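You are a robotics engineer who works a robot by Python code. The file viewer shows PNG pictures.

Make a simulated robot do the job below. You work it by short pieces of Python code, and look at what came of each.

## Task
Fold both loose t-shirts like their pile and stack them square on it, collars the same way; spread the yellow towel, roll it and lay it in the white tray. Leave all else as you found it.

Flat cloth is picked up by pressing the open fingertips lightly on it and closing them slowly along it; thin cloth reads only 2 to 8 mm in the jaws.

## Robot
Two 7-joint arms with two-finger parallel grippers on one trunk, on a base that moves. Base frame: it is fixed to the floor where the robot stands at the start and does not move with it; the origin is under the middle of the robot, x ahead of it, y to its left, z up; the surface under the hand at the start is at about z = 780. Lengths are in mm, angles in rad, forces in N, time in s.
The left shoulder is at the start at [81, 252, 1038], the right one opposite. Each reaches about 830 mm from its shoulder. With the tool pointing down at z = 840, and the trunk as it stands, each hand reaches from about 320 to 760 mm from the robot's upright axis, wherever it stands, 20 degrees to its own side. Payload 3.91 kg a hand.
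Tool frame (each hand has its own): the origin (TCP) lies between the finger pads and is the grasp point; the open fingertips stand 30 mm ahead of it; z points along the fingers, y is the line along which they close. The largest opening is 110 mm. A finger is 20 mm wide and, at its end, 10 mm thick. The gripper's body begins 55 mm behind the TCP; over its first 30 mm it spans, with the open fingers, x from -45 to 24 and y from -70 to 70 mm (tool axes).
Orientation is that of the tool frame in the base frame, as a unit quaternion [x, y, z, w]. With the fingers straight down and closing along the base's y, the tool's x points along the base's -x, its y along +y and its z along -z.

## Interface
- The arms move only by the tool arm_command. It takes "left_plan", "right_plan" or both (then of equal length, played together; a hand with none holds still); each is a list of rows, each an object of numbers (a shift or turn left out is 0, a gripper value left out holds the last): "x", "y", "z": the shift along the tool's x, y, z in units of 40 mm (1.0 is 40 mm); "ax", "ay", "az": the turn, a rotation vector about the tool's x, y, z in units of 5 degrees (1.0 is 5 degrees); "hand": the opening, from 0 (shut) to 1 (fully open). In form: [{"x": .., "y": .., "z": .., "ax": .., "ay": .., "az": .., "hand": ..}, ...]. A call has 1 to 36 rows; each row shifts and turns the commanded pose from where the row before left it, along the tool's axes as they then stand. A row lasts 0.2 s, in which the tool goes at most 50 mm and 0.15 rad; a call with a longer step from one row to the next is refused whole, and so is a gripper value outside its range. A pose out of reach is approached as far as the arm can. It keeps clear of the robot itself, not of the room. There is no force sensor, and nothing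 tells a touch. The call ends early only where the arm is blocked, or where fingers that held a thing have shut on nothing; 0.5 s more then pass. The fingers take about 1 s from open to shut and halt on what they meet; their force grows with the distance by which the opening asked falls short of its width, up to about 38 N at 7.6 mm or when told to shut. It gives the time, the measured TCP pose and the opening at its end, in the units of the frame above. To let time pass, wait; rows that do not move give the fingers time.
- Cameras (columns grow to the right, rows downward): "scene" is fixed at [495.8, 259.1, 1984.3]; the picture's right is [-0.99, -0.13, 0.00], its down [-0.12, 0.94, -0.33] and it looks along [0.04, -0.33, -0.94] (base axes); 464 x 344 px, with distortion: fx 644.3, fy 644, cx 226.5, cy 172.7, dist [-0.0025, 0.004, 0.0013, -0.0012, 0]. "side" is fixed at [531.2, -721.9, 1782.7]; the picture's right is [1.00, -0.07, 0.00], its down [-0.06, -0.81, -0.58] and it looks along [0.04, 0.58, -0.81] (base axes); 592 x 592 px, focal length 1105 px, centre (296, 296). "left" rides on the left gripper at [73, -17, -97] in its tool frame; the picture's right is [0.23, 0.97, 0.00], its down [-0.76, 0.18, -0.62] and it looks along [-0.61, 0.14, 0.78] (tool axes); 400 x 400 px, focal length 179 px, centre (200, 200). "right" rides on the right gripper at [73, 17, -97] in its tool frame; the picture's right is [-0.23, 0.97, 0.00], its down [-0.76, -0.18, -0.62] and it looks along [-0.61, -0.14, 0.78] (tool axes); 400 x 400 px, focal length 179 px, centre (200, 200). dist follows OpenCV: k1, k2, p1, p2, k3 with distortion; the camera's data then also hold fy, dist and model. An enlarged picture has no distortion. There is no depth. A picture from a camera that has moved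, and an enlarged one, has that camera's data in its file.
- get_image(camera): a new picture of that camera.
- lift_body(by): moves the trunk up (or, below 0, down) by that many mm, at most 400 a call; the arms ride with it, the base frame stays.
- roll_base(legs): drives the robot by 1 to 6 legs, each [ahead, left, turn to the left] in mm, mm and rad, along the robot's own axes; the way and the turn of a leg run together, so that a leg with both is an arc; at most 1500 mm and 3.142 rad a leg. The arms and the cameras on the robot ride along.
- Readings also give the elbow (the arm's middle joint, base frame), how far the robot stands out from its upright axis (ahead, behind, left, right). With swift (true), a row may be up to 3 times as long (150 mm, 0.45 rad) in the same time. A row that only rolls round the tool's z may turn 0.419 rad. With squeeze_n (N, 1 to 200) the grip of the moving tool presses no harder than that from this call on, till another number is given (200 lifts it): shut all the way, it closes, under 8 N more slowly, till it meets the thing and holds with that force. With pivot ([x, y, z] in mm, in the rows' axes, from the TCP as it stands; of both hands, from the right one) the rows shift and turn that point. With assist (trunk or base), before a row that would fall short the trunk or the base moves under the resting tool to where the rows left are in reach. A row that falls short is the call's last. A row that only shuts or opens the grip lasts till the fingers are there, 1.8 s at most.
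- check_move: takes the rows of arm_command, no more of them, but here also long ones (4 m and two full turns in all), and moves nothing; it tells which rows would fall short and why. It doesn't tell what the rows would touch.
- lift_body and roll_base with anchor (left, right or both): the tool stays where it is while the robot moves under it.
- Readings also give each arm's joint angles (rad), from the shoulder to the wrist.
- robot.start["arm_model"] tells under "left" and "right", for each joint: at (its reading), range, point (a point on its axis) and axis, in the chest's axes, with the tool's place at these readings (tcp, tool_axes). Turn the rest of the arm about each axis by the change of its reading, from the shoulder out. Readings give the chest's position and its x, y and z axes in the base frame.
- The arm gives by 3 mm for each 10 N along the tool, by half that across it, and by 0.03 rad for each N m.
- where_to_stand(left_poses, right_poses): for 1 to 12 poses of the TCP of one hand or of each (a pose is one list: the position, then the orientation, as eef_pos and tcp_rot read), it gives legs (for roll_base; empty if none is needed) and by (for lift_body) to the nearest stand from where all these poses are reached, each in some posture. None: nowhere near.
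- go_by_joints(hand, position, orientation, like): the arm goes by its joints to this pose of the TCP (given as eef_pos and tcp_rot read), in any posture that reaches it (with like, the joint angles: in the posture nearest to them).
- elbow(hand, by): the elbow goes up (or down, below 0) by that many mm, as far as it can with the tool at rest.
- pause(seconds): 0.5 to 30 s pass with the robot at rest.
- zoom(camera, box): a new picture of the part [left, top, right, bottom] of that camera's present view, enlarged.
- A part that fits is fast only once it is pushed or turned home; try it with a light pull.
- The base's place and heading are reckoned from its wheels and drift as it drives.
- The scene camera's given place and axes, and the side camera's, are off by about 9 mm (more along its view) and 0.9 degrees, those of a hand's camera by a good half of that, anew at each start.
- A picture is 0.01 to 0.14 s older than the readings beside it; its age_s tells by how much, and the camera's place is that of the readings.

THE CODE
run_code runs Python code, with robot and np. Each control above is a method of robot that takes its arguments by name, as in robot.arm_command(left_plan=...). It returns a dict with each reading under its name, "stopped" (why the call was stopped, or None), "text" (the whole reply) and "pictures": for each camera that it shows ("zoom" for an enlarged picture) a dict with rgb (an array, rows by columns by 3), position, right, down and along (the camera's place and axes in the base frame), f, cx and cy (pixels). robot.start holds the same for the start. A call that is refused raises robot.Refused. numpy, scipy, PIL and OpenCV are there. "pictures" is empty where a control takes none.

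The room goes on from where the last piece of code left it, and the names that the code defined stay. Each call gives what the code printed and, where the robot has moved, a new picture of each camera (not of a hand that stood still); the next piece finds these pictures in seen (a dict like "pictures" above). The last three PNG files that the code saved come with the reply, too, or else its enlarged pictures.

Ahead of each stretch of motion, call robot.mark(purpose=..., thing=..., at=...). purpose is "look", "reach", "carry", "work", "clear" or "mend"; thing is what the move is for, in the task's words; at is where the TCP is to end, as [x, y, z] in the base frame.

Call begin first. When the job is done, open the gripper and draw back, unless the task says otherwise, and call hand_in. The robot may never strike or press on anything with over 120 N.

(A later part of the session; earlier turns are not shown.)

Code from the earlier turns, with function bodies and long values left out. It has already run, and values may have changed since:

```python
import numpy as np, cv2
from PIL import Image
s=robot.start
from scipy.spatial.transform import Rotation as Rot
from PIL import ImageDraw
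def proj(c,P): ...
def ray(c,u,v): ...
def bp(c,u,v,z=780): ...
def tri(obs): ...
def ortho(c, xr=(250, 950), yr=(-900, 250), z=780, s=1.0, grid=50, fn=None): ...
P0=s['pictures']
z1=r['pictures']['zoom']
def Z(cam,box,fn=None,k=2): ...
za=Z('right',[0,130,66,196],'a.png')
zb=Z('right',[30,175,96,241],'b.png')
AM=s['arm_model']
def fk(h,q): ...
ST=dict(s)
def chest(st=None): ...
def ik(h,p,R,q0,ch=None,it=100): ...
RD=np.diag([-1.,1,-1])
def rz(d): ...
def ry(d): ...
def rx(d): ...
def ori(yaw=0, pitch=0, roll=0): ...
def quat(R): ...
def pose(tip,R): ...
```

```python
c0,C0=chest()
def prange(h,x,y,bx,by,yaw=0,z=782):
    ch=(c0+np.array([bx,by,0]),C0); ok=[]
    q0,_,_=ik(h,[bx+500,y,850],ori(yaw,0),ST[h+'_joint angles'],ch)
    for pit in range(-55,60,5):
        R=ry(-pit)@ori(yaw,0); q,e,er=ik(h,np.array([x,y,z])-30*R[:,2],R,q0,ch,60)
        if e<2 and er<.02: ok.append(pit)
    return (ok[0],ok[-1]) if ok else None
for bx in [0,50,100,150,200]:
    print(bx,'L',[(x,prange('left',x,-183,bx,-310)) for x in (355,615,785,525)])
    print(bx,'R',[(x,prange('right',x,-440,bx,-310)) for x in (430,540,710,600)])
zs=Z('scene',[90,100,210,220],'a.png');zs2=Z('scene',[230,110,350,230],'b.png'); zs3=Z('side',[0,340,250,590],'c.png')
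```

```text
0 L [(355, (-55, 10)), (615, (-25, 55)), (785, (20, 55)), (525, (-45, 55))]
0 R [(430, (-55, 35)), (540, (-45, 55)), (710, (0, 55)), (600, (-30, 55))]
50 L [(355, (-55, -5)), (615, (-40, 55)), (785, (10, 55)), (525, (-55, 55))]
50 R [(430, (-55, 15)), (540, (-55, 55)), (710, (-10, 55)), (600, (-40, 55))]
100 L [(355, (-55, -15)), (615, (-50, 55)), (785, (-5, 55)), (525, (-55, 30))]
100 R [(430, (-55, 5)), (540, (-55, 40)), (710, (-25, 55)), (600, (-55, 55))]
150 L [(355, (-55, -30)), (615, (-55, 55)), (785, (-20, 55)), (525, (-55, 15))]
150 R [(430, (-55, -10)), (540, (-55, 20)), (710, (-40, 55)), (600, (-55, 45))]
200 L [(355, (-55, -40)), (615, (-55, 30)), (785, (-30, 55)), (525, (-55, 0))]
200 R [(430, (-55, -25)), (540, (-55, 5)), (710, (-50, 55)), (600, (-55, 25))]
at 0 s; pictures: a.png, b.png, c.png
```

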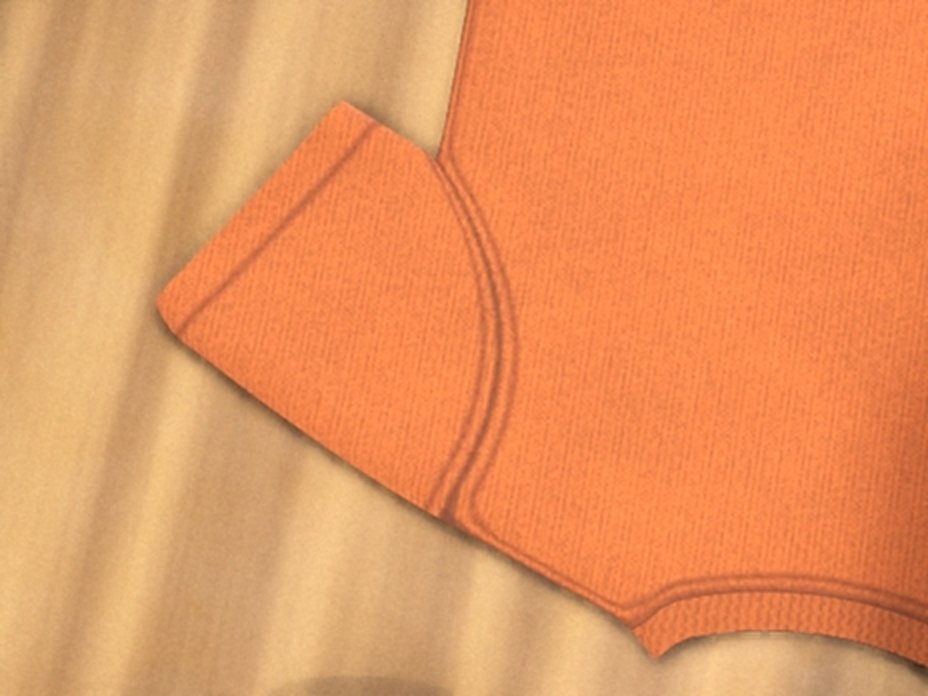

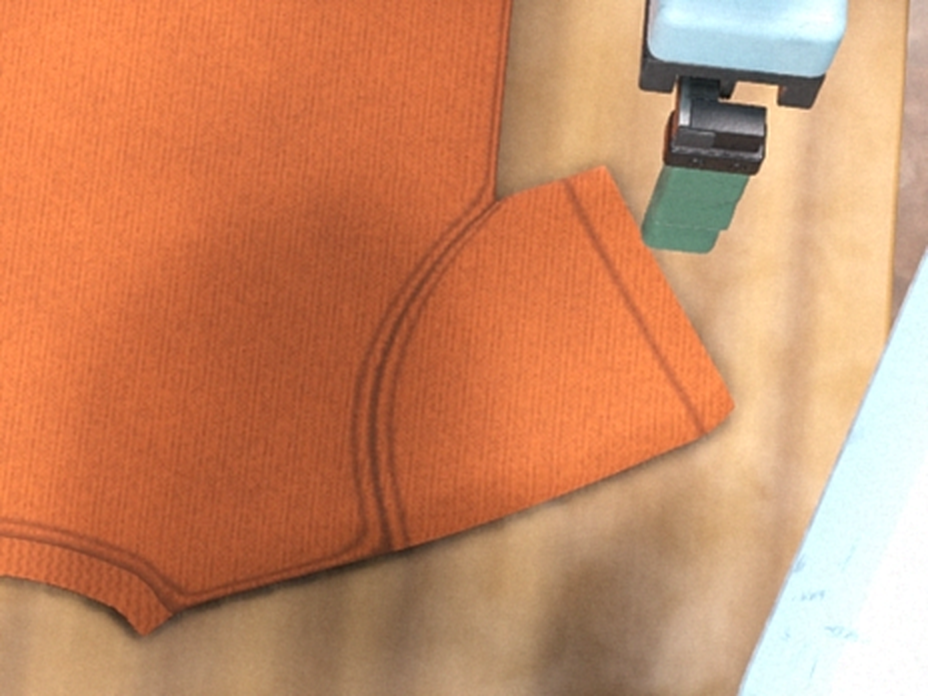

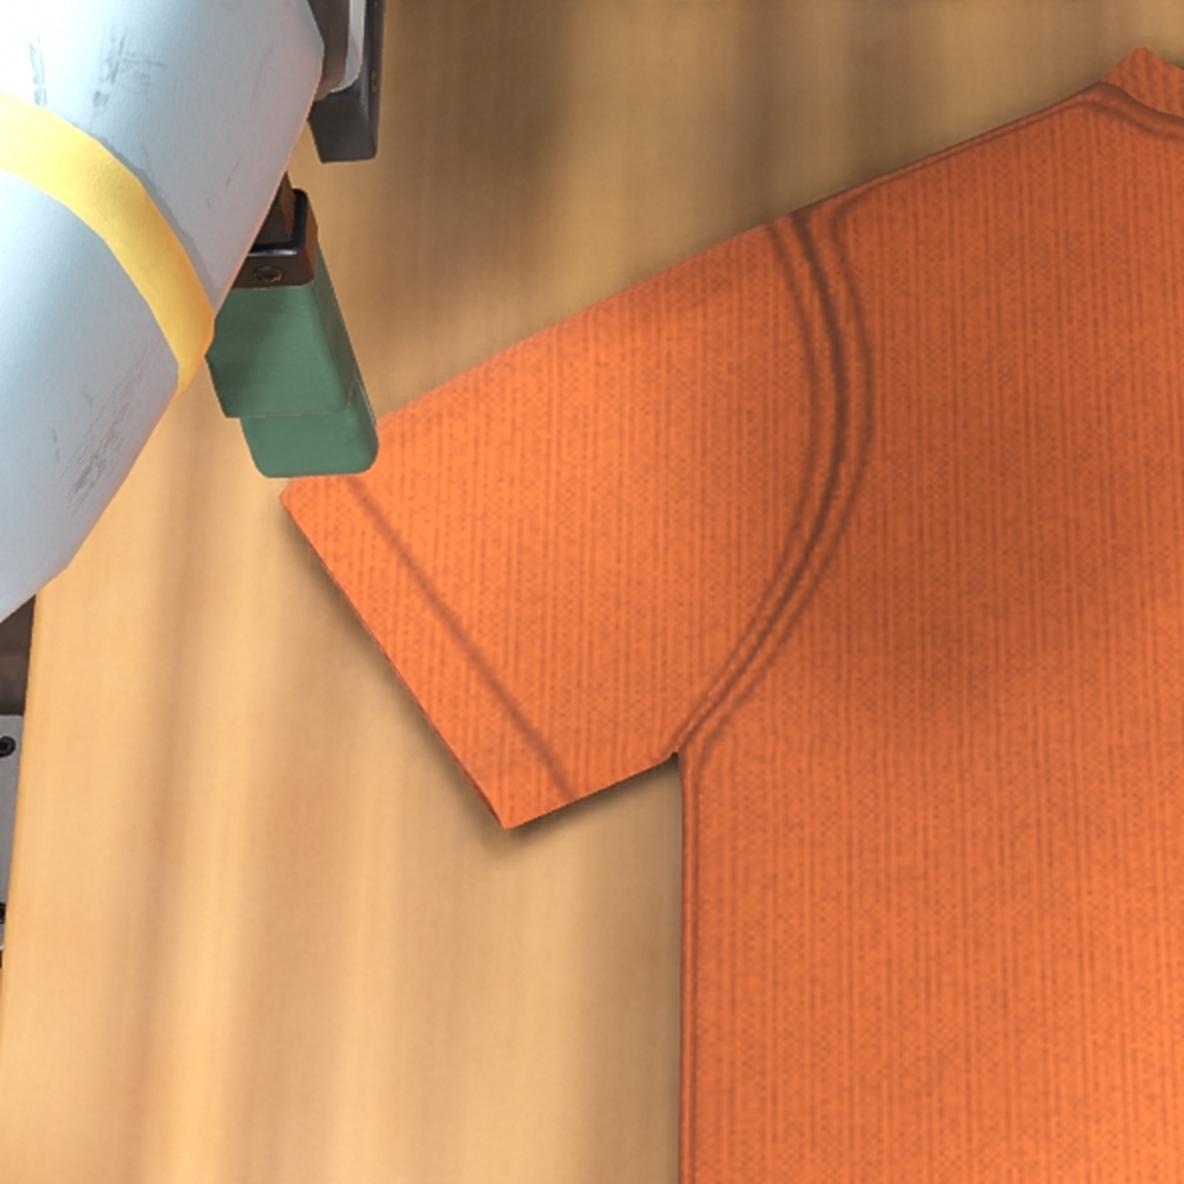

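```python
def upd(r):
    global ST
    for k,v in r.items():
        if k not in('pictures','text'): ST[k]=v
    return r
def show():
    for h in ['left','right']:
        R=Rot.from_quat(ST[h+'_tcp_rot']).as_matrix(); p=np.array(ST[h+'_eef_pos'])
        print(h,'tip',np.round(p+30*R[:,2],1),'z',np.round(R[:,2],2),'y',np.round(R[:,1],2),'w',ST[h+'_gripper_width'],'q',np.round(ST[h+'_joint angles'],2))
    print('t',ST['time'],'base',ST['robot x, y, heading'],'chest',ST['chest position'],'stopped',ST['stopped'])
robot.mark(purpose='reach',thing='orange t-shirt',at=[378,-510,1007])
r=upd(robot.roll_base(legs=[[0,-300,0]])); print(r['text']); show()
```

```text
time: 3.3
left_eef_pos: [563.6, -105.0, 1044.7]
left_tcp_rot: [0.004, 1.0, -0.001, -0.001]
left_gripper_width: 109.9
left_joint angles: [2.653, 0.56, -1.74, 1.424, 1.972, -1.73, 0.853]
left_elbow: [346.1, 105.0, 1174.9]
right_eef_pos: [380.3, -506.7, 1007.7]
right_tcp_rot: [-0.001, 1.0, 0.002, -0.003]
right_gripper_width: 109.9
right_joint angles: [2.646, 0.915, -1.569, 2.211, -1.089, 1.696, -1.813]
right_elbow: [283.2, -796.0, 1144.0]
trunk travel left (down, up): [-299.0, 215.0]
robot x, y, heading: [3.9, -296.9, 0.0]
stands out: [620.0, 320.0, 480.0, 560.0]
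chest position: [65.9, -297.9, 1049.3]
chest axes: [[0.8325, 0.0005, -0.5541], [-0.001, 1.0, -0.0005], [0.5541, 0.001, 0.8325]]
left tip [ 563.5 -105.1 1014.7] z [-0. -0. -1.] y [ 0.01  1.   -0.  ] w 109.9 q [ 2.65  0.56 -1.74  1.42  1.97 -1.73  0.85]
right tip [ 380.1 -506.6  977.7] z [-0.01  0.   -1.  ] y [-0.  1.  0.] w 109.9 q [ 2.65  0.92 -1.57  2.21 -1.09  1.7  -1.81]
t 3.3 base [3.9, -296.9, 0.0] chest [65.9, -297.9, 1049.3] stopped None
at 3 s; pictures: scene, right, left, side
```

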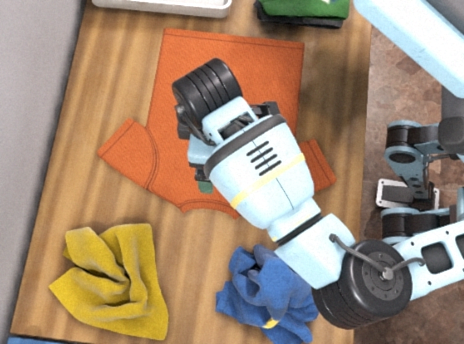

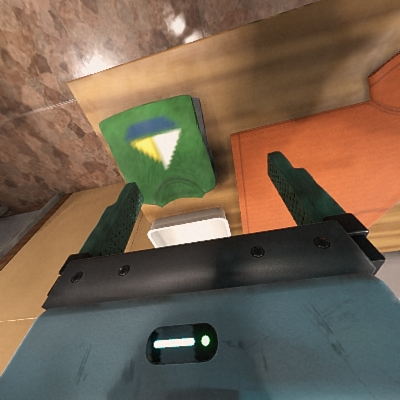

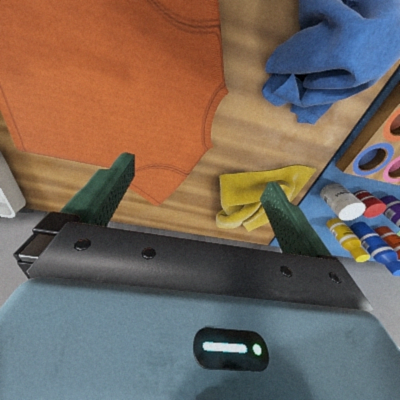

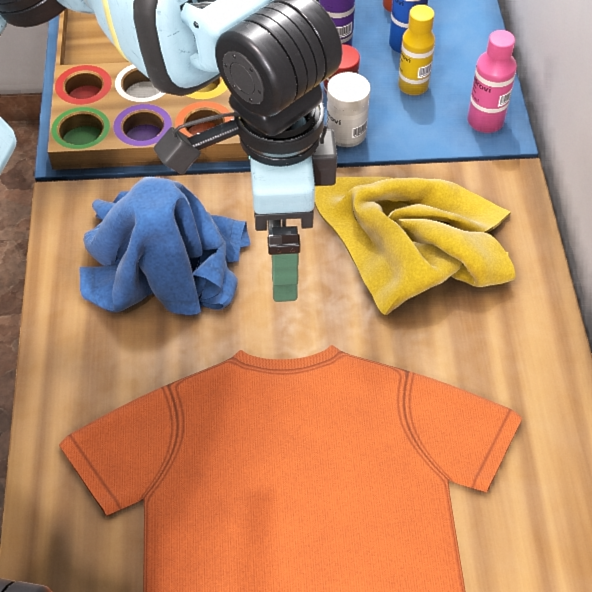

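```python
P1=dict(seen)
zp=Z('right',[85,80,245,240],'a.png',3)
ortho(zp,xr=(280,640),yr=(-760,-420),z=815,s=3,fn='b.png')
zq=Z('scene',[245,0,365,60],'c.png',3)
```

```text
at 3 s; pictures: a.png, b.png, c.png
```

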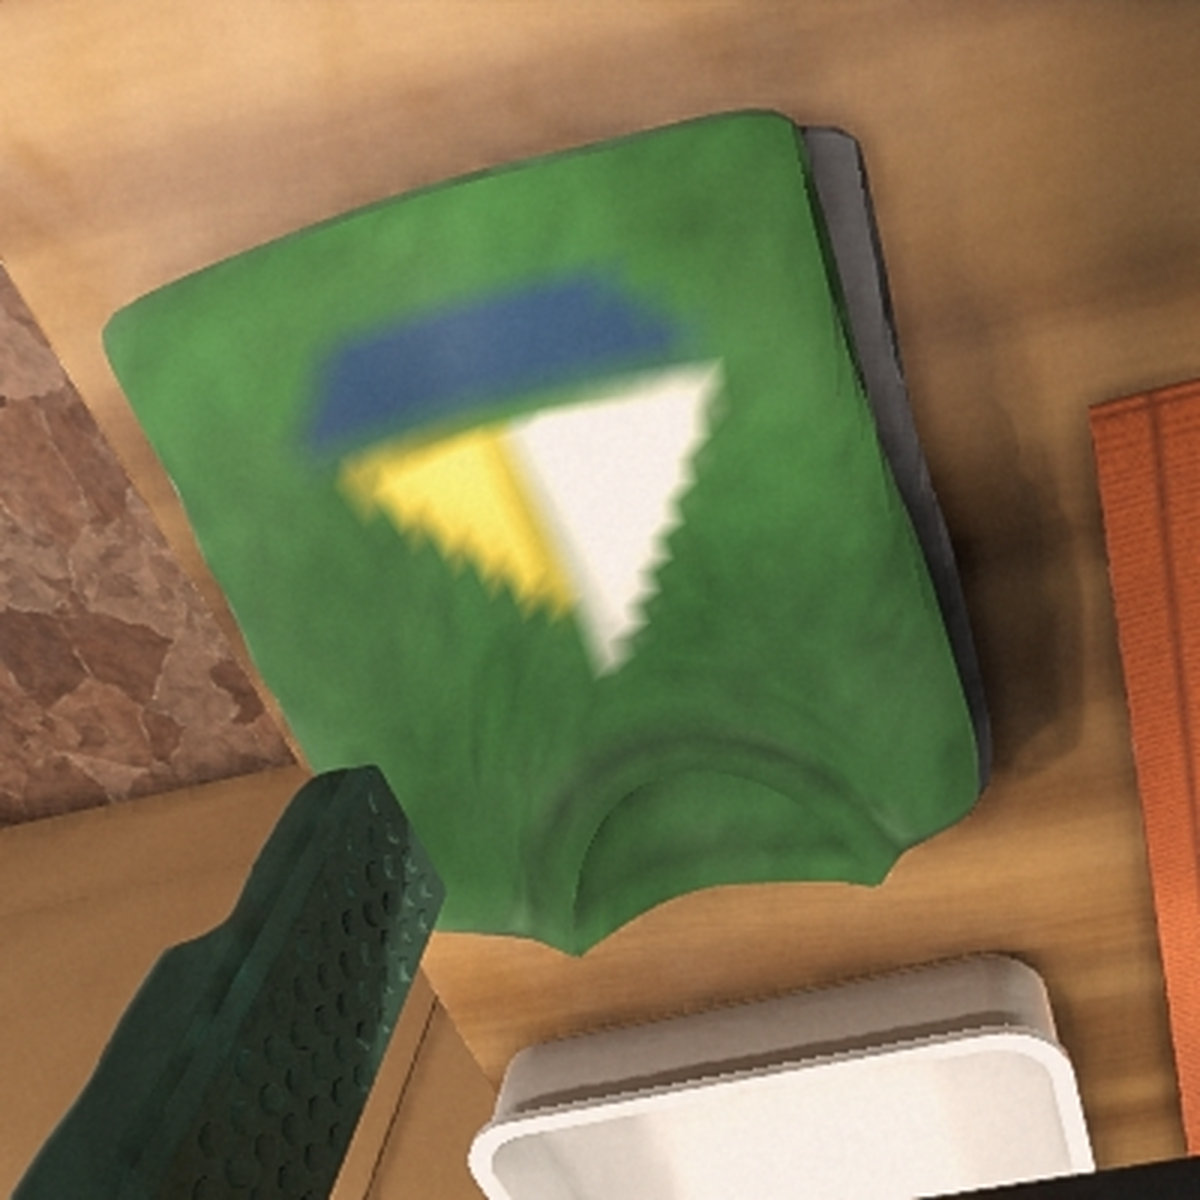

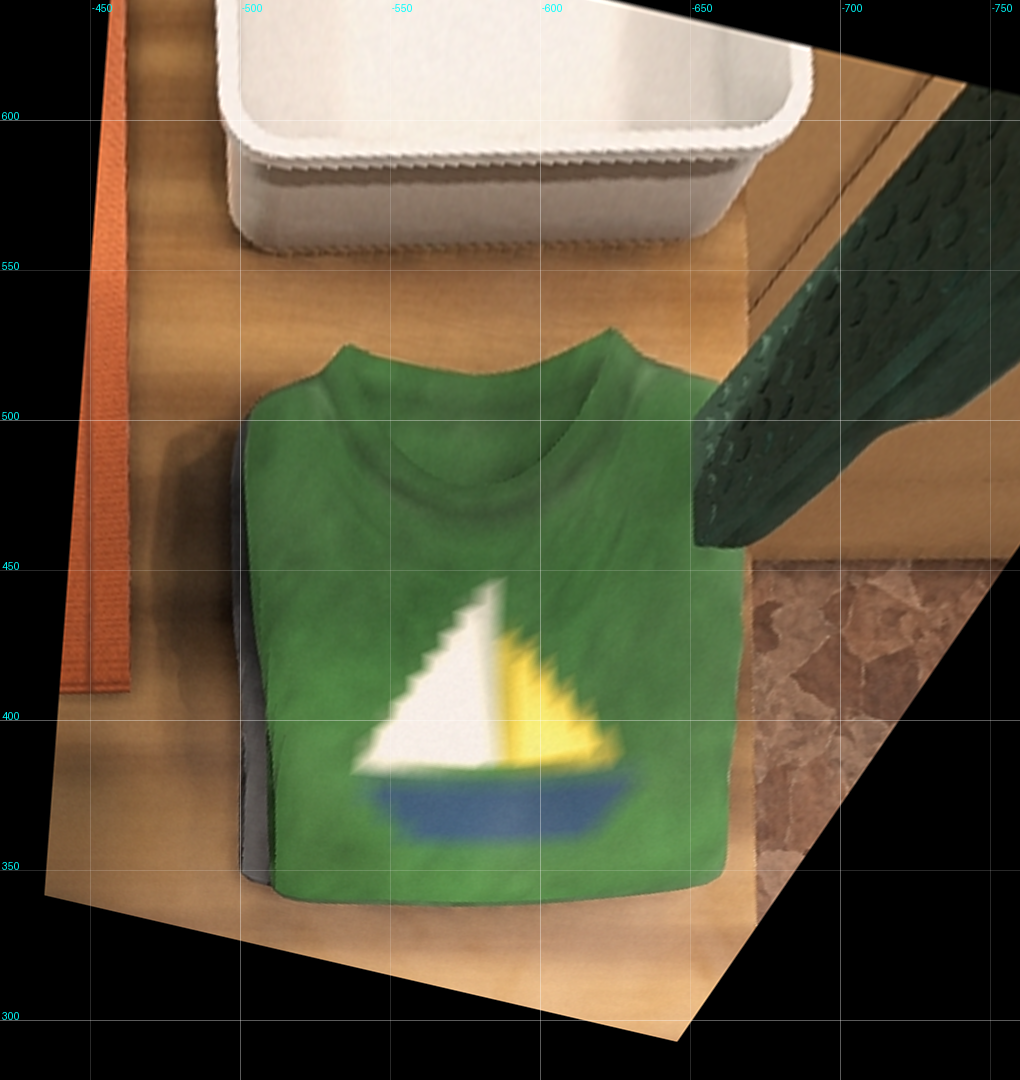

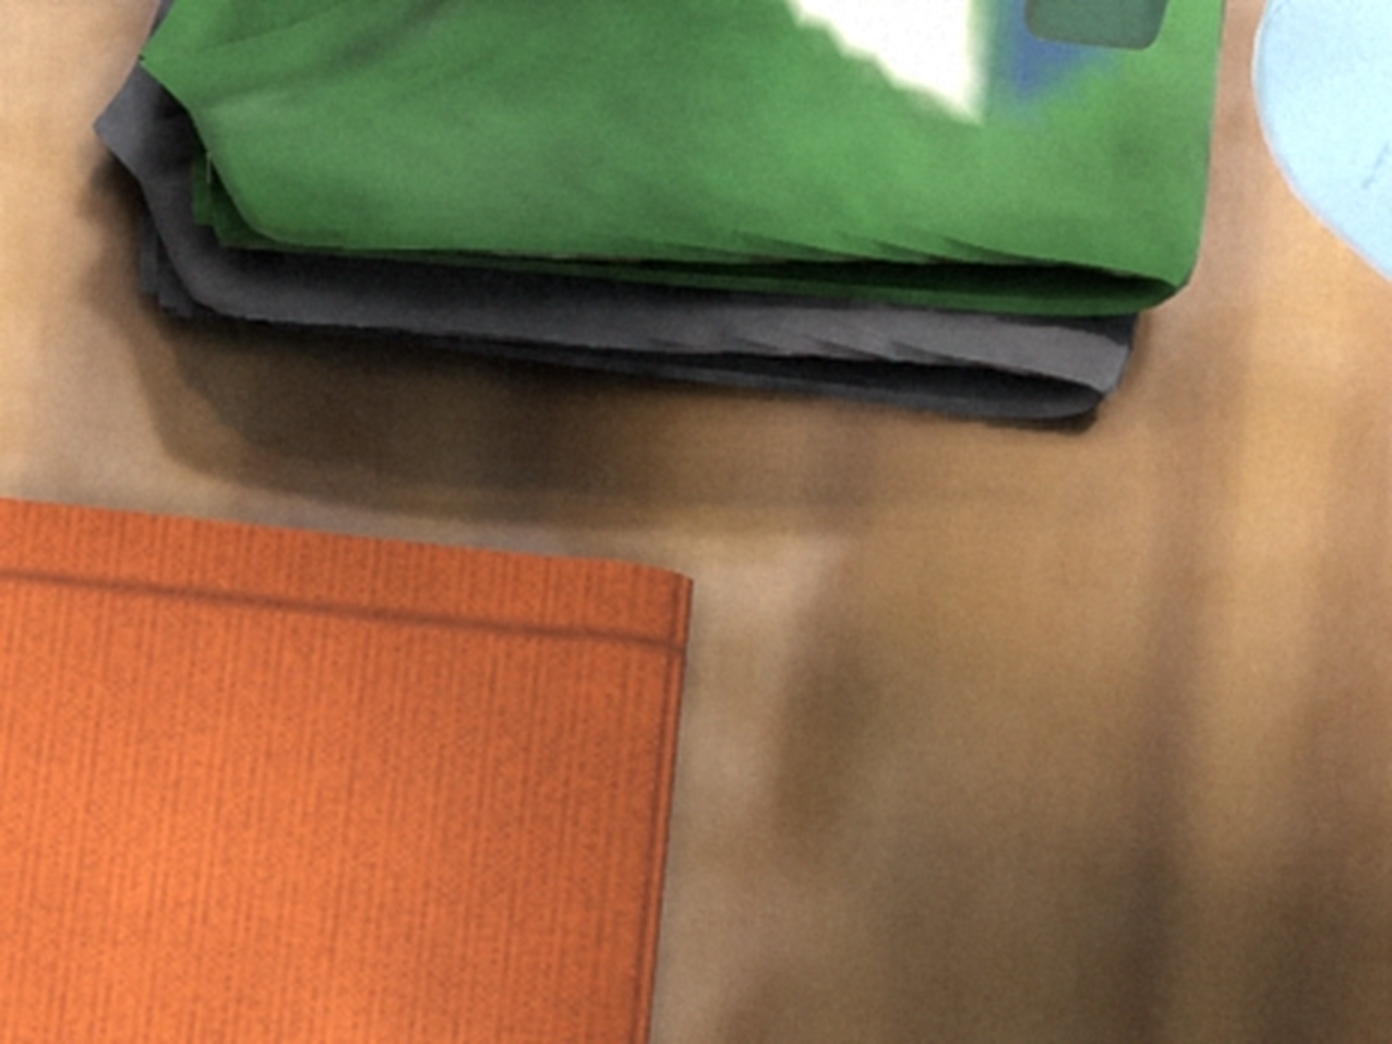

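```python
print(tri([(zp,878/3,884/3),(zb,580/2,567/2)]))
print(tri([(zp,578/3,955/3),(zb,188/2,660/2)]))
print(tri([(zp,722/3,360/3),(za,268/2,462/2)]))
print(tri([(zp,605/3,678/3),(z1,103,249)]))
print('hem',tri([(zp,1090/3,408/3),(z1,280,146)]), bp(zp,1090/3,408/3,783),bp(z1,280,146,783),bp(zq,692/3,579/3,783))
print('sail scene',tri([(zp,722/3,360/3),(zq,980/3,122/3)]),tri([(zp,878/3,884/3),(zq,141/3,61/3)]))
for nm,uv in dict(c1=(795,118),c2=(105,330),s1=(980,795),n1=(878,884),n2=(578,955),mid=(450,178),r=(290,735)).items():
    print(nm,[np.round(bp(zp,uv[0]/3,uv[1]/3,z)[:2]) for z in (800,810,820)])
```

```text
(array([ 530.26434946, -536.31170273,  807.70399015]), [np.float64(0.16546527061541552), np.float64(0.16546527061555652)])
(array([ 534.03974136, -626.2366178 ,  809.67467552]), [np.float64(0.052464757061167586), np.float64(0.052464757061183406)])
(array([ 381.8087862 , -536.3949942 ,  817.54542446]), [np.float64(0.02531888682101241), np.float64(0.02531888682091345)])
(array([ 449.62893576, -587.60766415,  810.46106356]), [np.float64(0.39345793885864677), np.float64(0.393457938858491)])
hem (array([ 421.61049371, -459.78844618,  780.7520662 ]), [np.float64(0.27752589140342665), np.float64(0.27752589140351563)]) [ 421.1113312  -459.98624876  783.        ] [ 420.51328795 -457.86391951  783.        ] [ 421.99222041 -466.58626322  783.        ]
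sail scene (array([ 380.09760468, -535.40914131,  832.00065727]), [np.float64(2.3132553429701064), np.float64(2.3132553429700167)]) (array([ 531.3020249 , -539.38895758,  811.73237351]), [np.float64(4.79682964309835), np.float64(4.796829643098529)])
c1 [array([ 345., -512.]), array([ 344., -511.]), array([ 343., -510.])]
c2 [array([ 350., -668.]), array([ 349., -662.]), array([ 347., -656.])]
s1 [array([ 512., -504.]), array([ 506., -503.]), array([ 499., -503.])]
n1 [array([ 536., -537.]), array([ 528., -536.]), array([ 521., -534.])]
n2 [array([ 542., -631.]), array([ 534., -626.]), array([ 526., -621.])]
mid [array([ 340., -583.]), array([ 338., -580.]), array([ 337., -577.])]
r [array([ 452., -678.]), array([ 448., -672.]), array([ 443., -666.])]
at 3 s; pictures: none, as the robot has not moved
```

```python
def orange_mask(rgb):
    hsv=cv2.cvtColor(rgb,cv2.COLOR_RGB2HSV).astype(int); r,g,b=[rgb[...,i].astype(float) for i in range(3)]
    return ((g/(r+1)<0.60)&(hsv[...,1]>130)&(r>60)).astype('u1')
def corners(c,z=783,xr=(250,950),yr=(-550,0),eps=4):
    I=np.array(ortho(c,xr,yr,z,2,0)); m=orange_mask(I); m=cv2.morphologyEx(m,cv2.MORPH_OPEN,np.ones((3,3)))
    cs,_=cv2.findContours(m,cv2.RETR_EXTERNAL,cv2.CHAIN_APPROX_NONE); k=max(cs,key=cv2.contourArea)
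    a=cv2.approxPolyDP(k,eps*2,True)[:,0]
    return [(xr[1]-v/2,yr[1]-u/2) for u,v in a.tolist()]
for nm,c in [('scene',P0['scene']),('side',P1['side']),('r0',P0['right']),('r1',P1['right']),('l0',P0['left']),('l1',P1['left'])]:
    print(nm,corners(c))
```

```text
scene [(807.0, -159.5), (744.0, -122.0), (641.5, -78.5), (623.5, -65.0), (606.5, -75.0), (571.5, -79.5), (541.5, -75.5), (519.5, -65.0), (342.5, -158.0), (335.5, -172.5), (381.5, -247.0), (420.5, -237.5), (424.0, -465.0), (722.5, -464.0), (723.5, -235.0), (763.5, -244.0), (807.5, -175.0)]
side [(802.5, -176.5), (793.5, -163.5), (750.0, -138.0), (630.5, -84.5), (616.5, -72.5), (592.5, -84.0), (563.0, -86.5), (538.0, -83.0), (518.0, -71.5), (383.5, -135.5), (329.0, -172.0), (377.0, -253.0), (414.5, -241.0), (415.5, -333.0), (707.5, -354.0), (715.5, -351.5), (717.5, -240.5), (754.5, -253.5)]
r0 [(687.0, -454.5), (686.0, -109.0), (621.0, -82.5), (612.5, -73.0), (513.0, -98.5), (466.5, -95.5), (383.5, -135.0), (337.5, -165.0), (339.0, -179.5), (382.0, -247.5), (418.0, -235.0), (423.5, -459.0), (516.0, -456.5), (513.0, -443.5), (479.5, -406.5), (470.0, -386.5), (474.5, -389.0), (471.5, -378.5), (479.0, -369.0), (485.5, -373.0), (484.5, -368.5), (508.5, -367.0), (526.0, -372.0), (625.5, -453.5), (642.0, -459.5)]
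r1 [(735.0, -141.0), (650.0, -101.0), (362.0, -216.0), (383.0, -249.0), (417.0, -234.5), (422.0, -460.0), (581.5, -461.5), (593.5, -457.0), (640.0, -462.5), (652.5, -456.0), (668.5, -456.5), (661.0, -461.0), (670.5, -463.0), (687.5, -455.0), (691.5, -446.5), (696.5, -459.5), (696.0, -323.5), (692.0, -331.0), (684.5, -327.0), (581.0, -371.5), (603.5, -358.5), (529.5, -393.0), (474.5, -393.5), (474.0, -371.0), (514.5, -342.0), (523.5, -319.5), (660.5, -213.0), (678.0, -188.5)]
l0 [(799.0, -182.5), (790.5, -172.5), (767.5, -194.5), (766.5, -184.5), (756.0, -183.5), (756.0, -192.0), (750.0, -193.0), (753.0, -182.5), (741.0, -175.0), (741.5, -180.5), (735.0, -177.5), (740.0, -187.0), (725.0, -180.0), (715.5, -169.0), (733.0, -175.5), (739.0, -170.0), (751.0, -178.0), (756.0, -170.5), (744.0, -165.5), (740.5, -169.5), (732.5, -159.0), (750.5, -166.5), (752.0, -155.5), (757.0, -162.0), (752.5, -164.0), (761.5, -163.0), (780.0, -176.0), (781.0, -171.0), (757.0, -157.5), (770.0, -152.5), (797.5, -171.5), (801.5, -163.0), (751.0, -130.0), (648.0, -84.5), (622.5, -67.5), (605.5, -76.5), (565.0, -80.5), (521.0, -65.5), (484.5, -86.5), (489.0, -102.5), (682.0, -181.0), (679.5, -176.5), (686.5, -170.0), (693.5, -185.5), (700.5, -188.0), (702.0, -179.0), (740.0, -204.5), (733.5, -198.5), (739.5, -196.5), (758.5, -211.5), (743.5, -196.0), (758.5, -197.0), (766.0, -203.5), (762.0, -203.0), (763.5, -213.5), (775.0, -218.5), (782.0, -210.5), (773.5, -199.0), (783.5, -205.5), (776.0, -194.5), (789.5, -200.0), (788.5, -191.0), (794.0, -188.5), (788.0, -181.5)]
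l1 [(802.0, -156.5), (736.5, -118.0), (647.5, -80.0), (624.5, -64.5), (579.5, -78.5), (549.5, -75.5), (523.0, -63.5), (503.5, -77.5), (426.5, -108.0), (489.0, -399.0), (641.0, -461.0), (719.0, -456.5), (720.0, -444.0), (710.5, -436.0), (717.0, -436.5), (712.5, -431.5), (718.0, -428.0), (712.0, -412.5), (718.0, -384.5), (712.0, -378.0), (719.0, -379.0), (715.0, -343.0), (720.0, -332.5), (715.5, -318.5), (720.0, -315.5), (720.0, -282.0), (678.0, -249.5), (673.5, -222.5), (680.0, -217.5), (725.5, -216.0), (750.0, -223.5), (764.0, -235.0), (806.0, -171.0)]
at 3 s; pictures: none, as the robot has not moved
```

```python
from scipy.spatial.transform import Slerp
from scipy.interpolate import PchipInterpolator
H=['left','right']
def meas(h):
    R=Rot.from_quat(ST[h+'_tcp_rot']).as_matrix(); return np.array(ST[h+'_eef_pos'])+30*R[:,2],R
CMD={}
def sync(hs=H,w=False):
    for h in hs:
        p,R=meas(h); CMD[h]=(p,R,CMD[h][2] if (h in CMD and not w) else ST[h+'_gripper_width'])
sync()
def K(tip=None,R=None,w=None,n=None): return (None if tip is None else np.array(tip,float),R,w,n)
def path(h,keys,start=None,smooth=True):
    # keys: (tip,R,width,rows) -> list of (tip,R,width), one for each row
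    p,R,w=start or CMD[h]; P=[p];Rs=[R];W=[w];T=[0]
    for kp,kR,kw,n in keys:
        kp=P[-1] if kp is None else kp; kR=Rs[-1] if kR is None else kR; kw=W[-1] if kw is None else kw
        if n is None:
            n=int(max(1,np.ceil(np.linalg.norm(kp-P[-1])/30),np.ceil(Rot.from_matrix(Rs[-1].T@kR).magnitude()/0.12)))
        P.append(kp);Rs.append(kR);W.append(kw);T.append(T[-1]+n)
    t=np.arange(1,T[-1]+1); P=np.array(P)
    pp=PchipInterpolator(T,P)(t) if (smooth and len(T)>2) else np.stack([np.interp(t,T,P[:,i]) for i in range(3)],1)
    rr=Slerp(T,Rot.from_matrix(np.array(Rs)))(t).as_matrix(); ww=np.interp(t,T,W)
    return [(pp[i],rr[i],ww[i]) for i in range(len(t))]
def torows(h,pl,start=None):
    p,R,w=start or CMD[h]; rows=[]
    for q,Q,v in pl:
        d=R.T@((q-30*Q[:,2])-(p-30*R[:,2]))/40; a=np.degrees(Rot.from_matrix(R.T@Q).as_rotvec())/5
        rows.append(dict(x=float(d[0]),y=float(d[1]),z=float(d[2]),ax=float(a[0]),ay=float(a[1]),az=float(a[2]),hand=float(np.clip(v/110,0,1))))
        p,R=q,Q
    return rows
def pad(pl):
    pl={h:list(v) for h,v in pl.items() if v}; n=max(len(v) for v in pl.values())
    for v in pl.values(): v+= [v[-1]]*(n-len(v))
    return pl,n
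def chk(left=None,right=None,start=None):
    pl,n=pad(dict(left=left,right=right))
    if n>36:
        idx=np.unique(np.linspace(0,n-1,36).round().astype(int)); pl={h:[v[i] for i in idx] for h,v in pl.items()}
    r=robot.check_move(**{h+'_plan':torows(h,v) for h,v in pl.items()}); print('check:',r['text']); return r
def run(left=None,right=None,quiet=False,**kw):
    pl,n=pad(dict(left=left,right=right))
    for h,v in pl.items():
        for i,row in enumerate(torows(h,v)):
            d=40*np.linalg.norm([row[k] for k in 'xyz']); a=np.radians(5*np.linalg.norm([row[k] for k in('ax','ay','az')]))
            lim=3 if kw.get('swift') else 1
            assert d<=50*lim and (a<=.15*lim or (d<1e-3 and a<=.419)),(h,i,d,a)
    k=int(np.ceil(n/36)); m=int(np.ceil(n/k))
    for i in range(0,n,m):
        r=upd(robot.arm_command(**{h+'_plan':torows(h,v[i:i+m]) for h,v in pl.items()},**kw))
        for h,v in pl.items(): CMD[h]=v[i:i+m][-1]
        if r['stopped']:
            print('STOPPED',r['text']); sync(list(pl)); break
    if not quiet:
        for h in pl:
            p,R=meas(h); print(h,'tip',np.round(p,1),'err',np.round(p-CMD[h][0],1),'rot err',round(np.degrees(Rot.from_matrix(R.T@CMD[h][1]).magnitude()),1),'w',ST[h+'_gripper_width'],'q',np.round(ST[h+'_joint angles'],2))
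        print('t',ST['time'],'chest',ST['chest position'])
    return r
def tcp(tip,R): return [float(x) for x in np.array(tip)-30*R[:,2]]
def arc(h,p1,R1,hgt,n,start=None,w=None):
    p0,R0,w0=start or CMD[h]; p1=np.array(p1,float); sl=Slerp([0,1],Rot.from_matrix([R0,R1])); out=[]
    for i in range(1,n+1):
        t=i/n; u=0.5*t+0.5*(0.5-0.5*np.cos(np.pi*t))
        p=p0+(p1-p0)*u; p=p+np.array([0,0,hgt*4*u*(1-u)]); out.append((p,sl(t).as_matrix(),w0 if w is None else w))
    return out
RL=ori(22,5);RR=ori(0,20)
L=path('left',[K([372,-188,850],RL,46,10),K([362,-192,797],n=3)]); Rr=path('right',[K([428,-432,850],RR,46,10),K([431,-428,800],n=3)])
L2=arc('left',[610,-192,795],ori(-20,-28),105,16,start=L[-1]); R2=arc('right',[540,-428,798],ori(0,-45),48,16,start=Rr[-1])
_=chk(L+L2,Rr+R2)
```

```text
check: left hand would fall short: row 29 (row 29: the arm is stretched; short by 10.0 mm and 0.035 rad; the last pose is in reach with the trunk moved by -50.0 mm; with assist the robot looks for a place from which the rows are in reach)
at 3 s; pictures: scene, side
```

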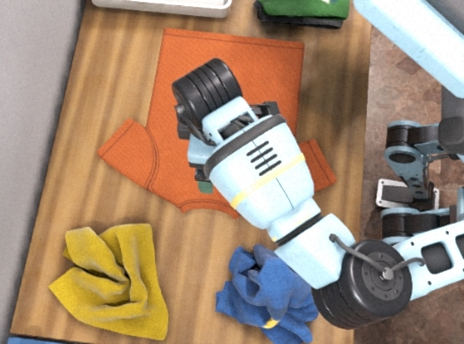

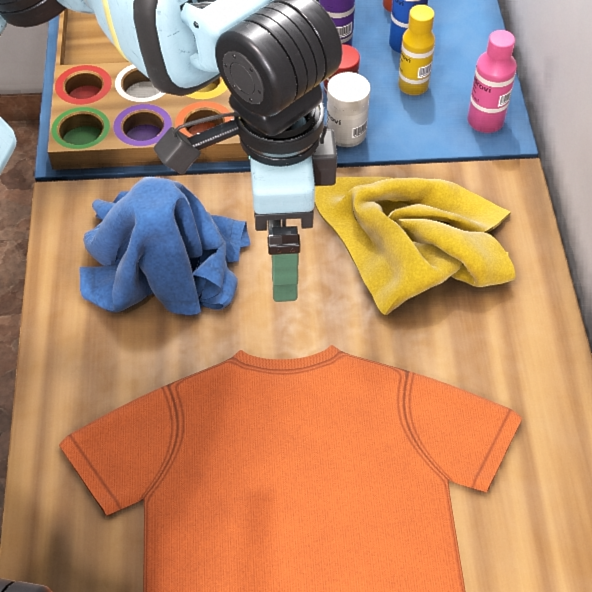

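```python
robot.mark(purpose='reach',thing='orange t-shirt',at=tcp([362,-192,797],RL))
r=run(L,Rr)
a=Z('left',[120,90,280,250],'a.png');b=Z('right',[120,90,280,250],'b.png')
```

```text
left tip [ 361.2 -193.   797. ] err [-0.8 -1.   0. ] rot err 0.3 w 45.9 q [ 2.51  0.48 -1.99  2.35  1.56 -1.23  2.19]
right tip [ 430.8 -428.6  799.9] err [-0.2 -0.6 -0.1] rot err 0.3 w 45.9 q [ 2.34  0.65 -1.87  2.36 -1.96  1.39 -1.38]
t 6.5 chest [65.8, -299.0, 1048.1]
at 7 s; pictures: scene, right, left, side, a.png, b.png
```

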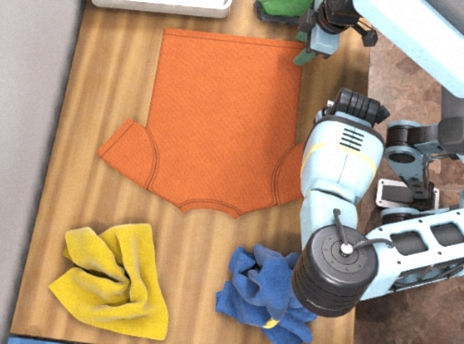

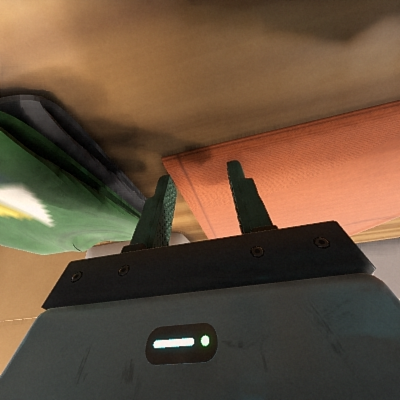

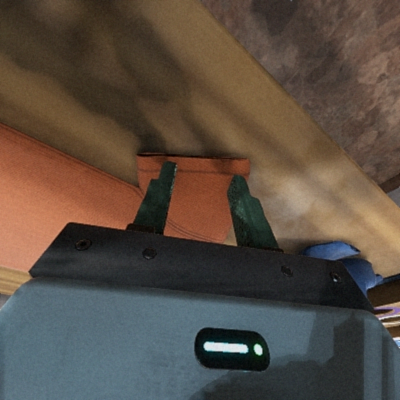

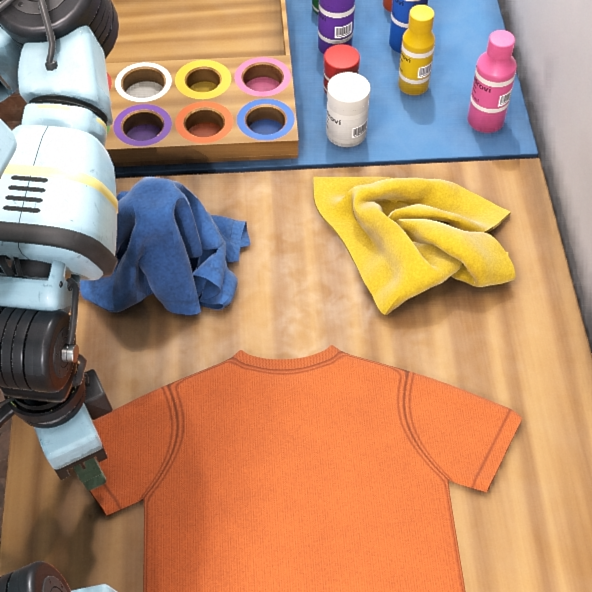

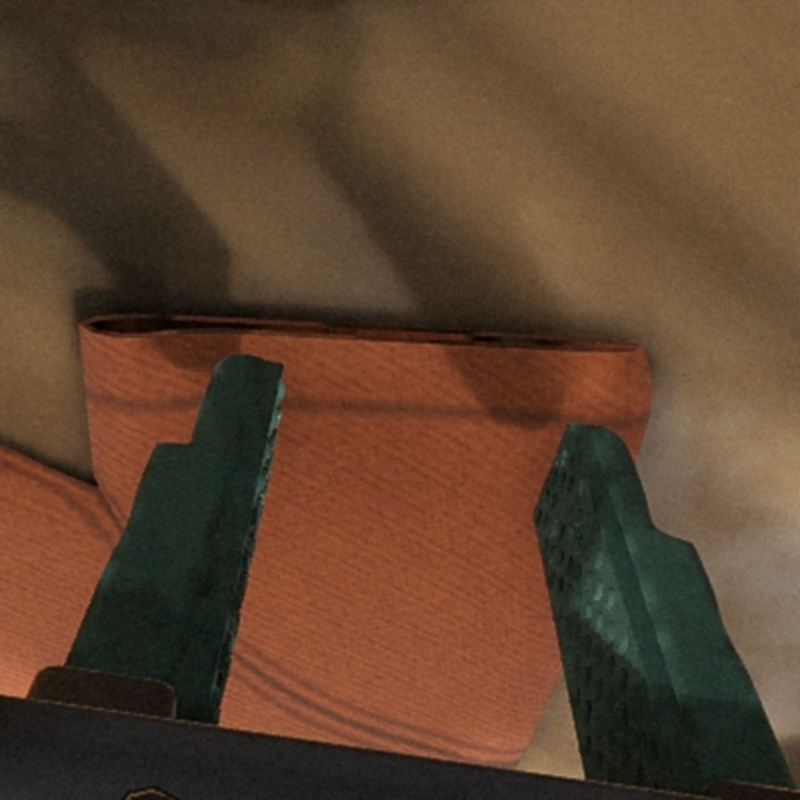

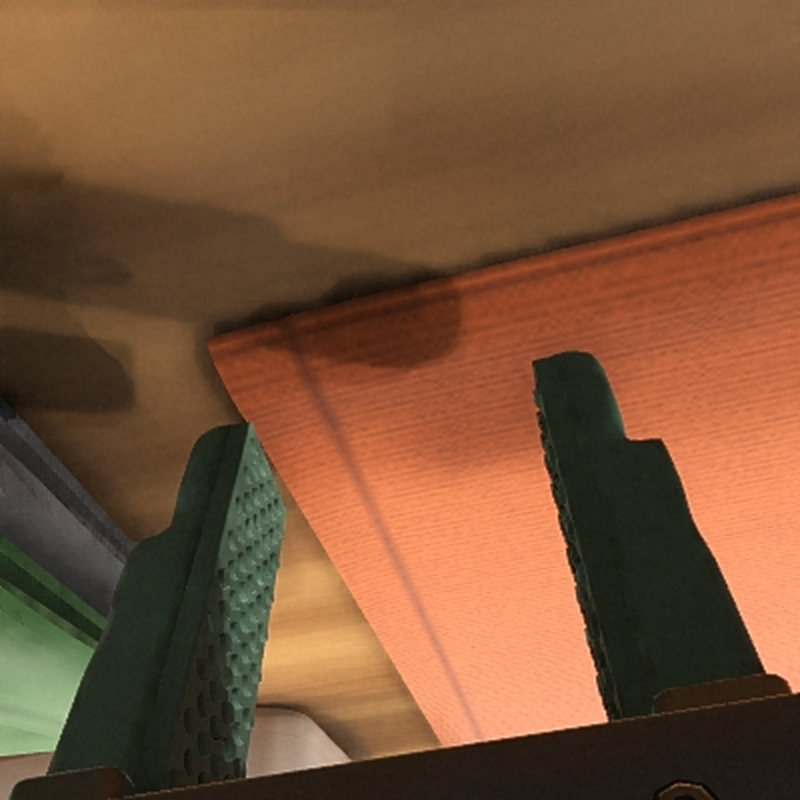

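```python
def fingers(h,tip=None,R=None,w=None):
    p,Q=meas(h); tip=p if tip is None else np.array(tip,float); R=Q if R is None else R; w=ST[h+'_gripper_width'] if w is None else w
    return [np.array([tip+R@[x,sg*(w/2+y),0] for x,y in [(-10,0),(10,0),(10,10),(-10,10),(-10,0)]]) for sg in(-1,1)]
def draw(c,polys,fn,k=2):
    im=Image.fromarray(c['rgb']); im=im.resize((im.width*k,im.height*k),Image.LANCZOS); d=ImageDraw.Draw(im)
    for P,col in polys:
        uv,_=proj(c,P); d.line([tuple(x) for x in uv*k],fill=col,width=1)
    im.save(fn)
for h,c,fn in[('left',a,'a.png'),('right',b,'b.png')]:
    p,_=meas(h); draw(c,[(f,'cyan') for f in fingers(h)]+[(f,'yellow') for f in fingers(h,[p[0],p[1],785])],fn)
print(bp(a,80/2,322/2,784),bp(a,645/2,347/2,783),bp(b,208/2,342/2,783))
print(tri([(b,104,171),(zp,1090/3,408/3)]))
```

```text
[ 382.02181764 -241.78654008  784.        ] [ 331.4439342  -161.63558845  783.        ] [ 419.36352487 -457.53567487  783.        ]
(array([ 422.77277157, -459.38470943,  778.94382554]), [np.float64(0.30849528944628507), np.float64(0.30849528944632026)])
at 7 s; pictures: a.png, b.png
```

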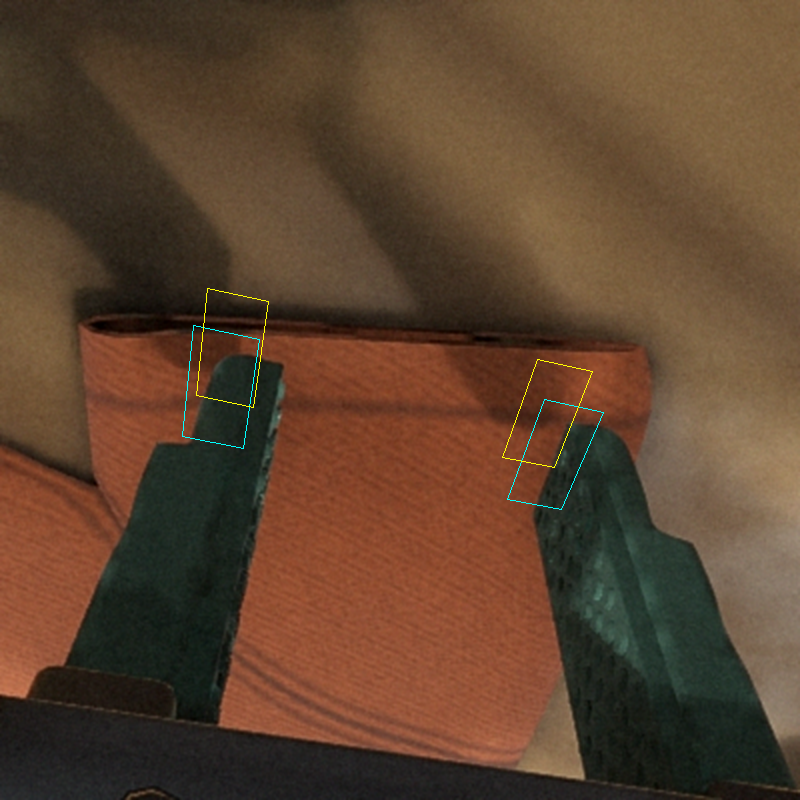

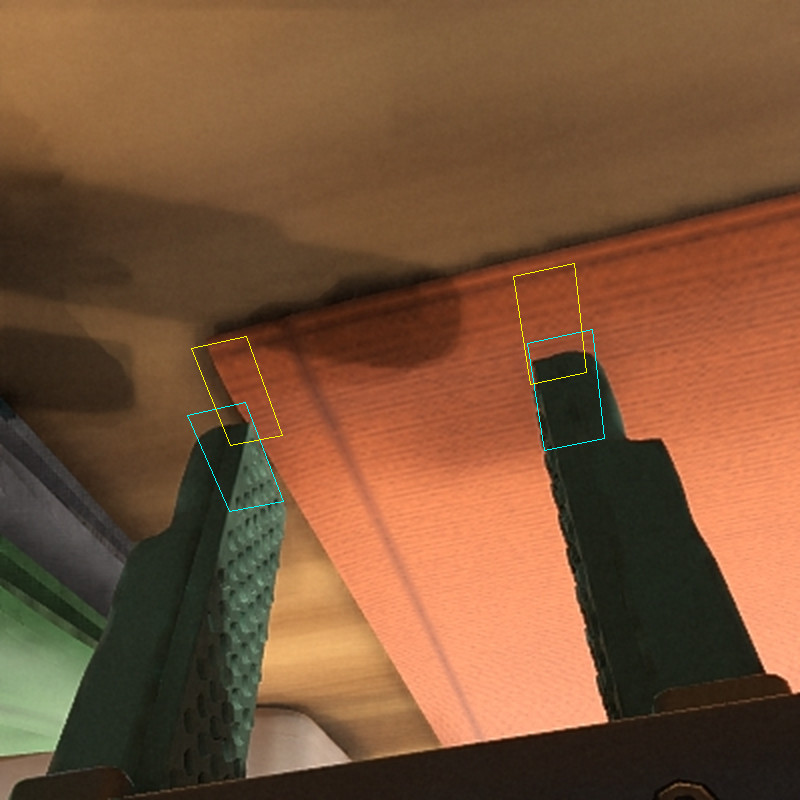

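```python
RL=ori(26,3)
r=run(path('left',[K([365,-192,780],RL,n=3)]),path('right',[K([431,-426,782],n=3)]))
a=Z('left',[120,90,280,250],'a.png');b=Z('right',[120,90,280,250],'b.png')
```

```text
left tip [ 364.7 -192.2  782.4] err [-0.3 -0.2  2.4] rot err 0.2 w 45.9 q [ 2.47  0.5  -2.    2.31  1.54 -1.21  2.23]
right tip [ 430.2 -426.1  782.5] err [-0.8 -0.1  0.5] rot err 0.3 w 45.9 q [ 2.3   0.64 -1.89  2.35 -2.02  1.38 -1.36]
t 7.6 chest [65.5, -298.9, 1048.2]
at 8 s; pictures: scene, right, left, side, a.png, b.png
```

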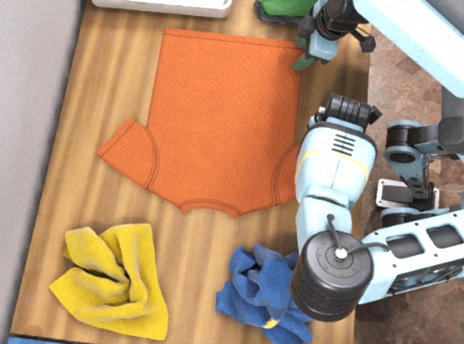

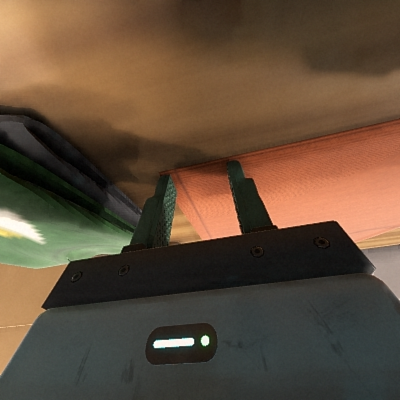

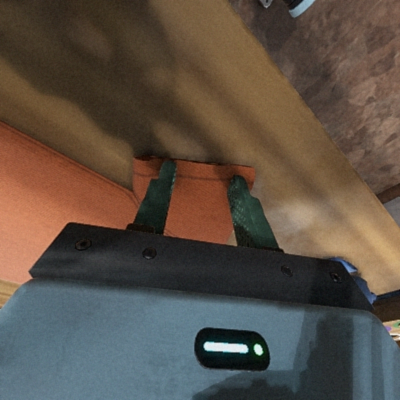

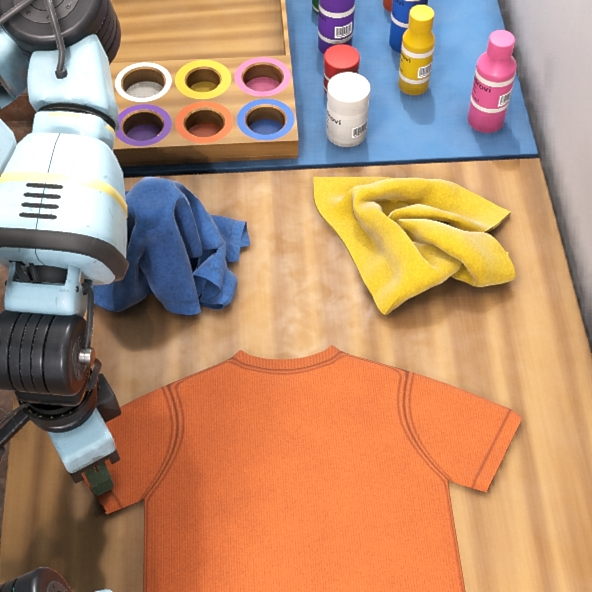

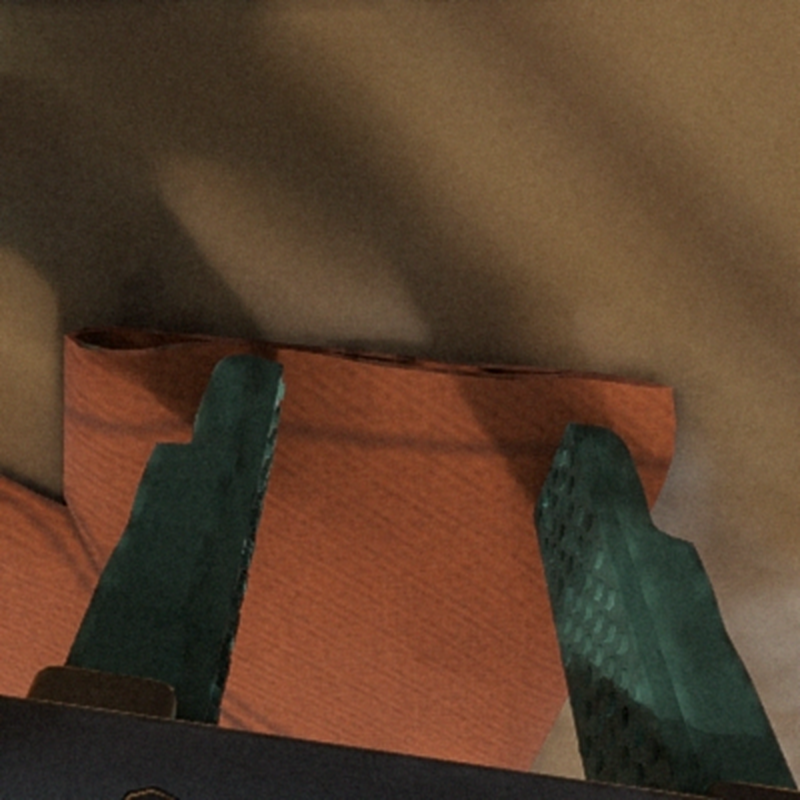

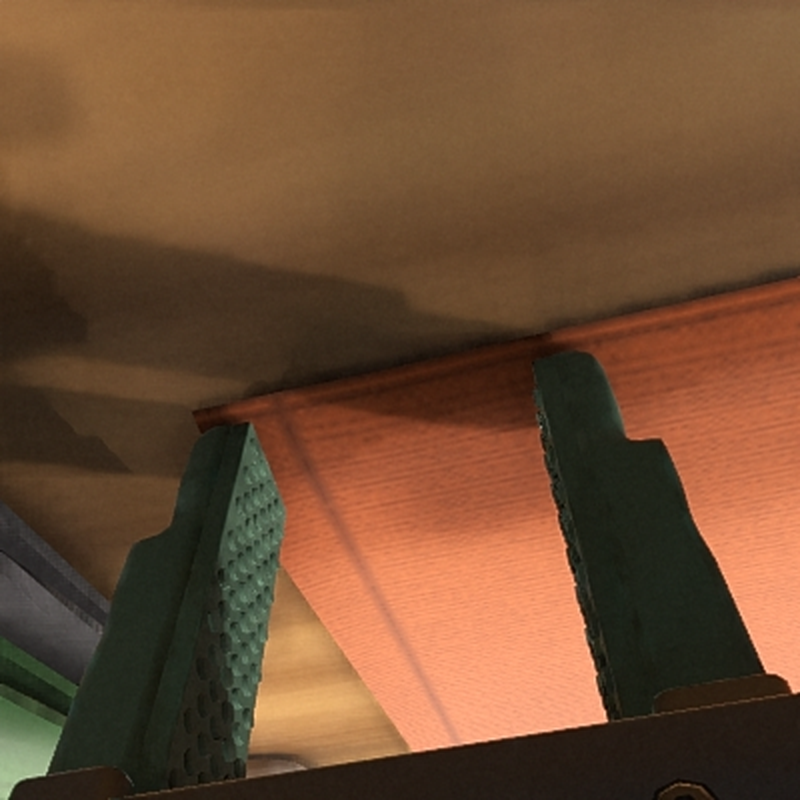

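```python
robot.mark(purpose='work',thing='orange t-shirt',at=tcp([365,-192,780],RL))
r=run(path('left',[K(n=1),K(w=0,n=8),K(n=1)]),path('right',[K([431,-426,780.5],n=1),K(w=0,n=8),K(n=1)]))
a=Z('left',[120,90,280,250],'a.png');b=Z('right',[120,90,280,250],'b.png')
```

```text
left tip [ 365.6 -192.9  782.5] err [ 0.6 -0.9  2.5] rot err 0.3 w 3.7 q [ 2.47  0.5  -2.    2.31  1.54 -1.21  2.22]
right tip [ 430.5 -425.8  781.2] err [-0.5  0.2  0.7] rot err 0.3 w 3.0 q [ 2.29  0.64 -1.89  2.35 -2.01  1.38 -1.36]
t 11.1 chest [65.7, -298.9, 1048.2]
at 11 s; pictures: scene, right, left, side, a.png, b.png
```

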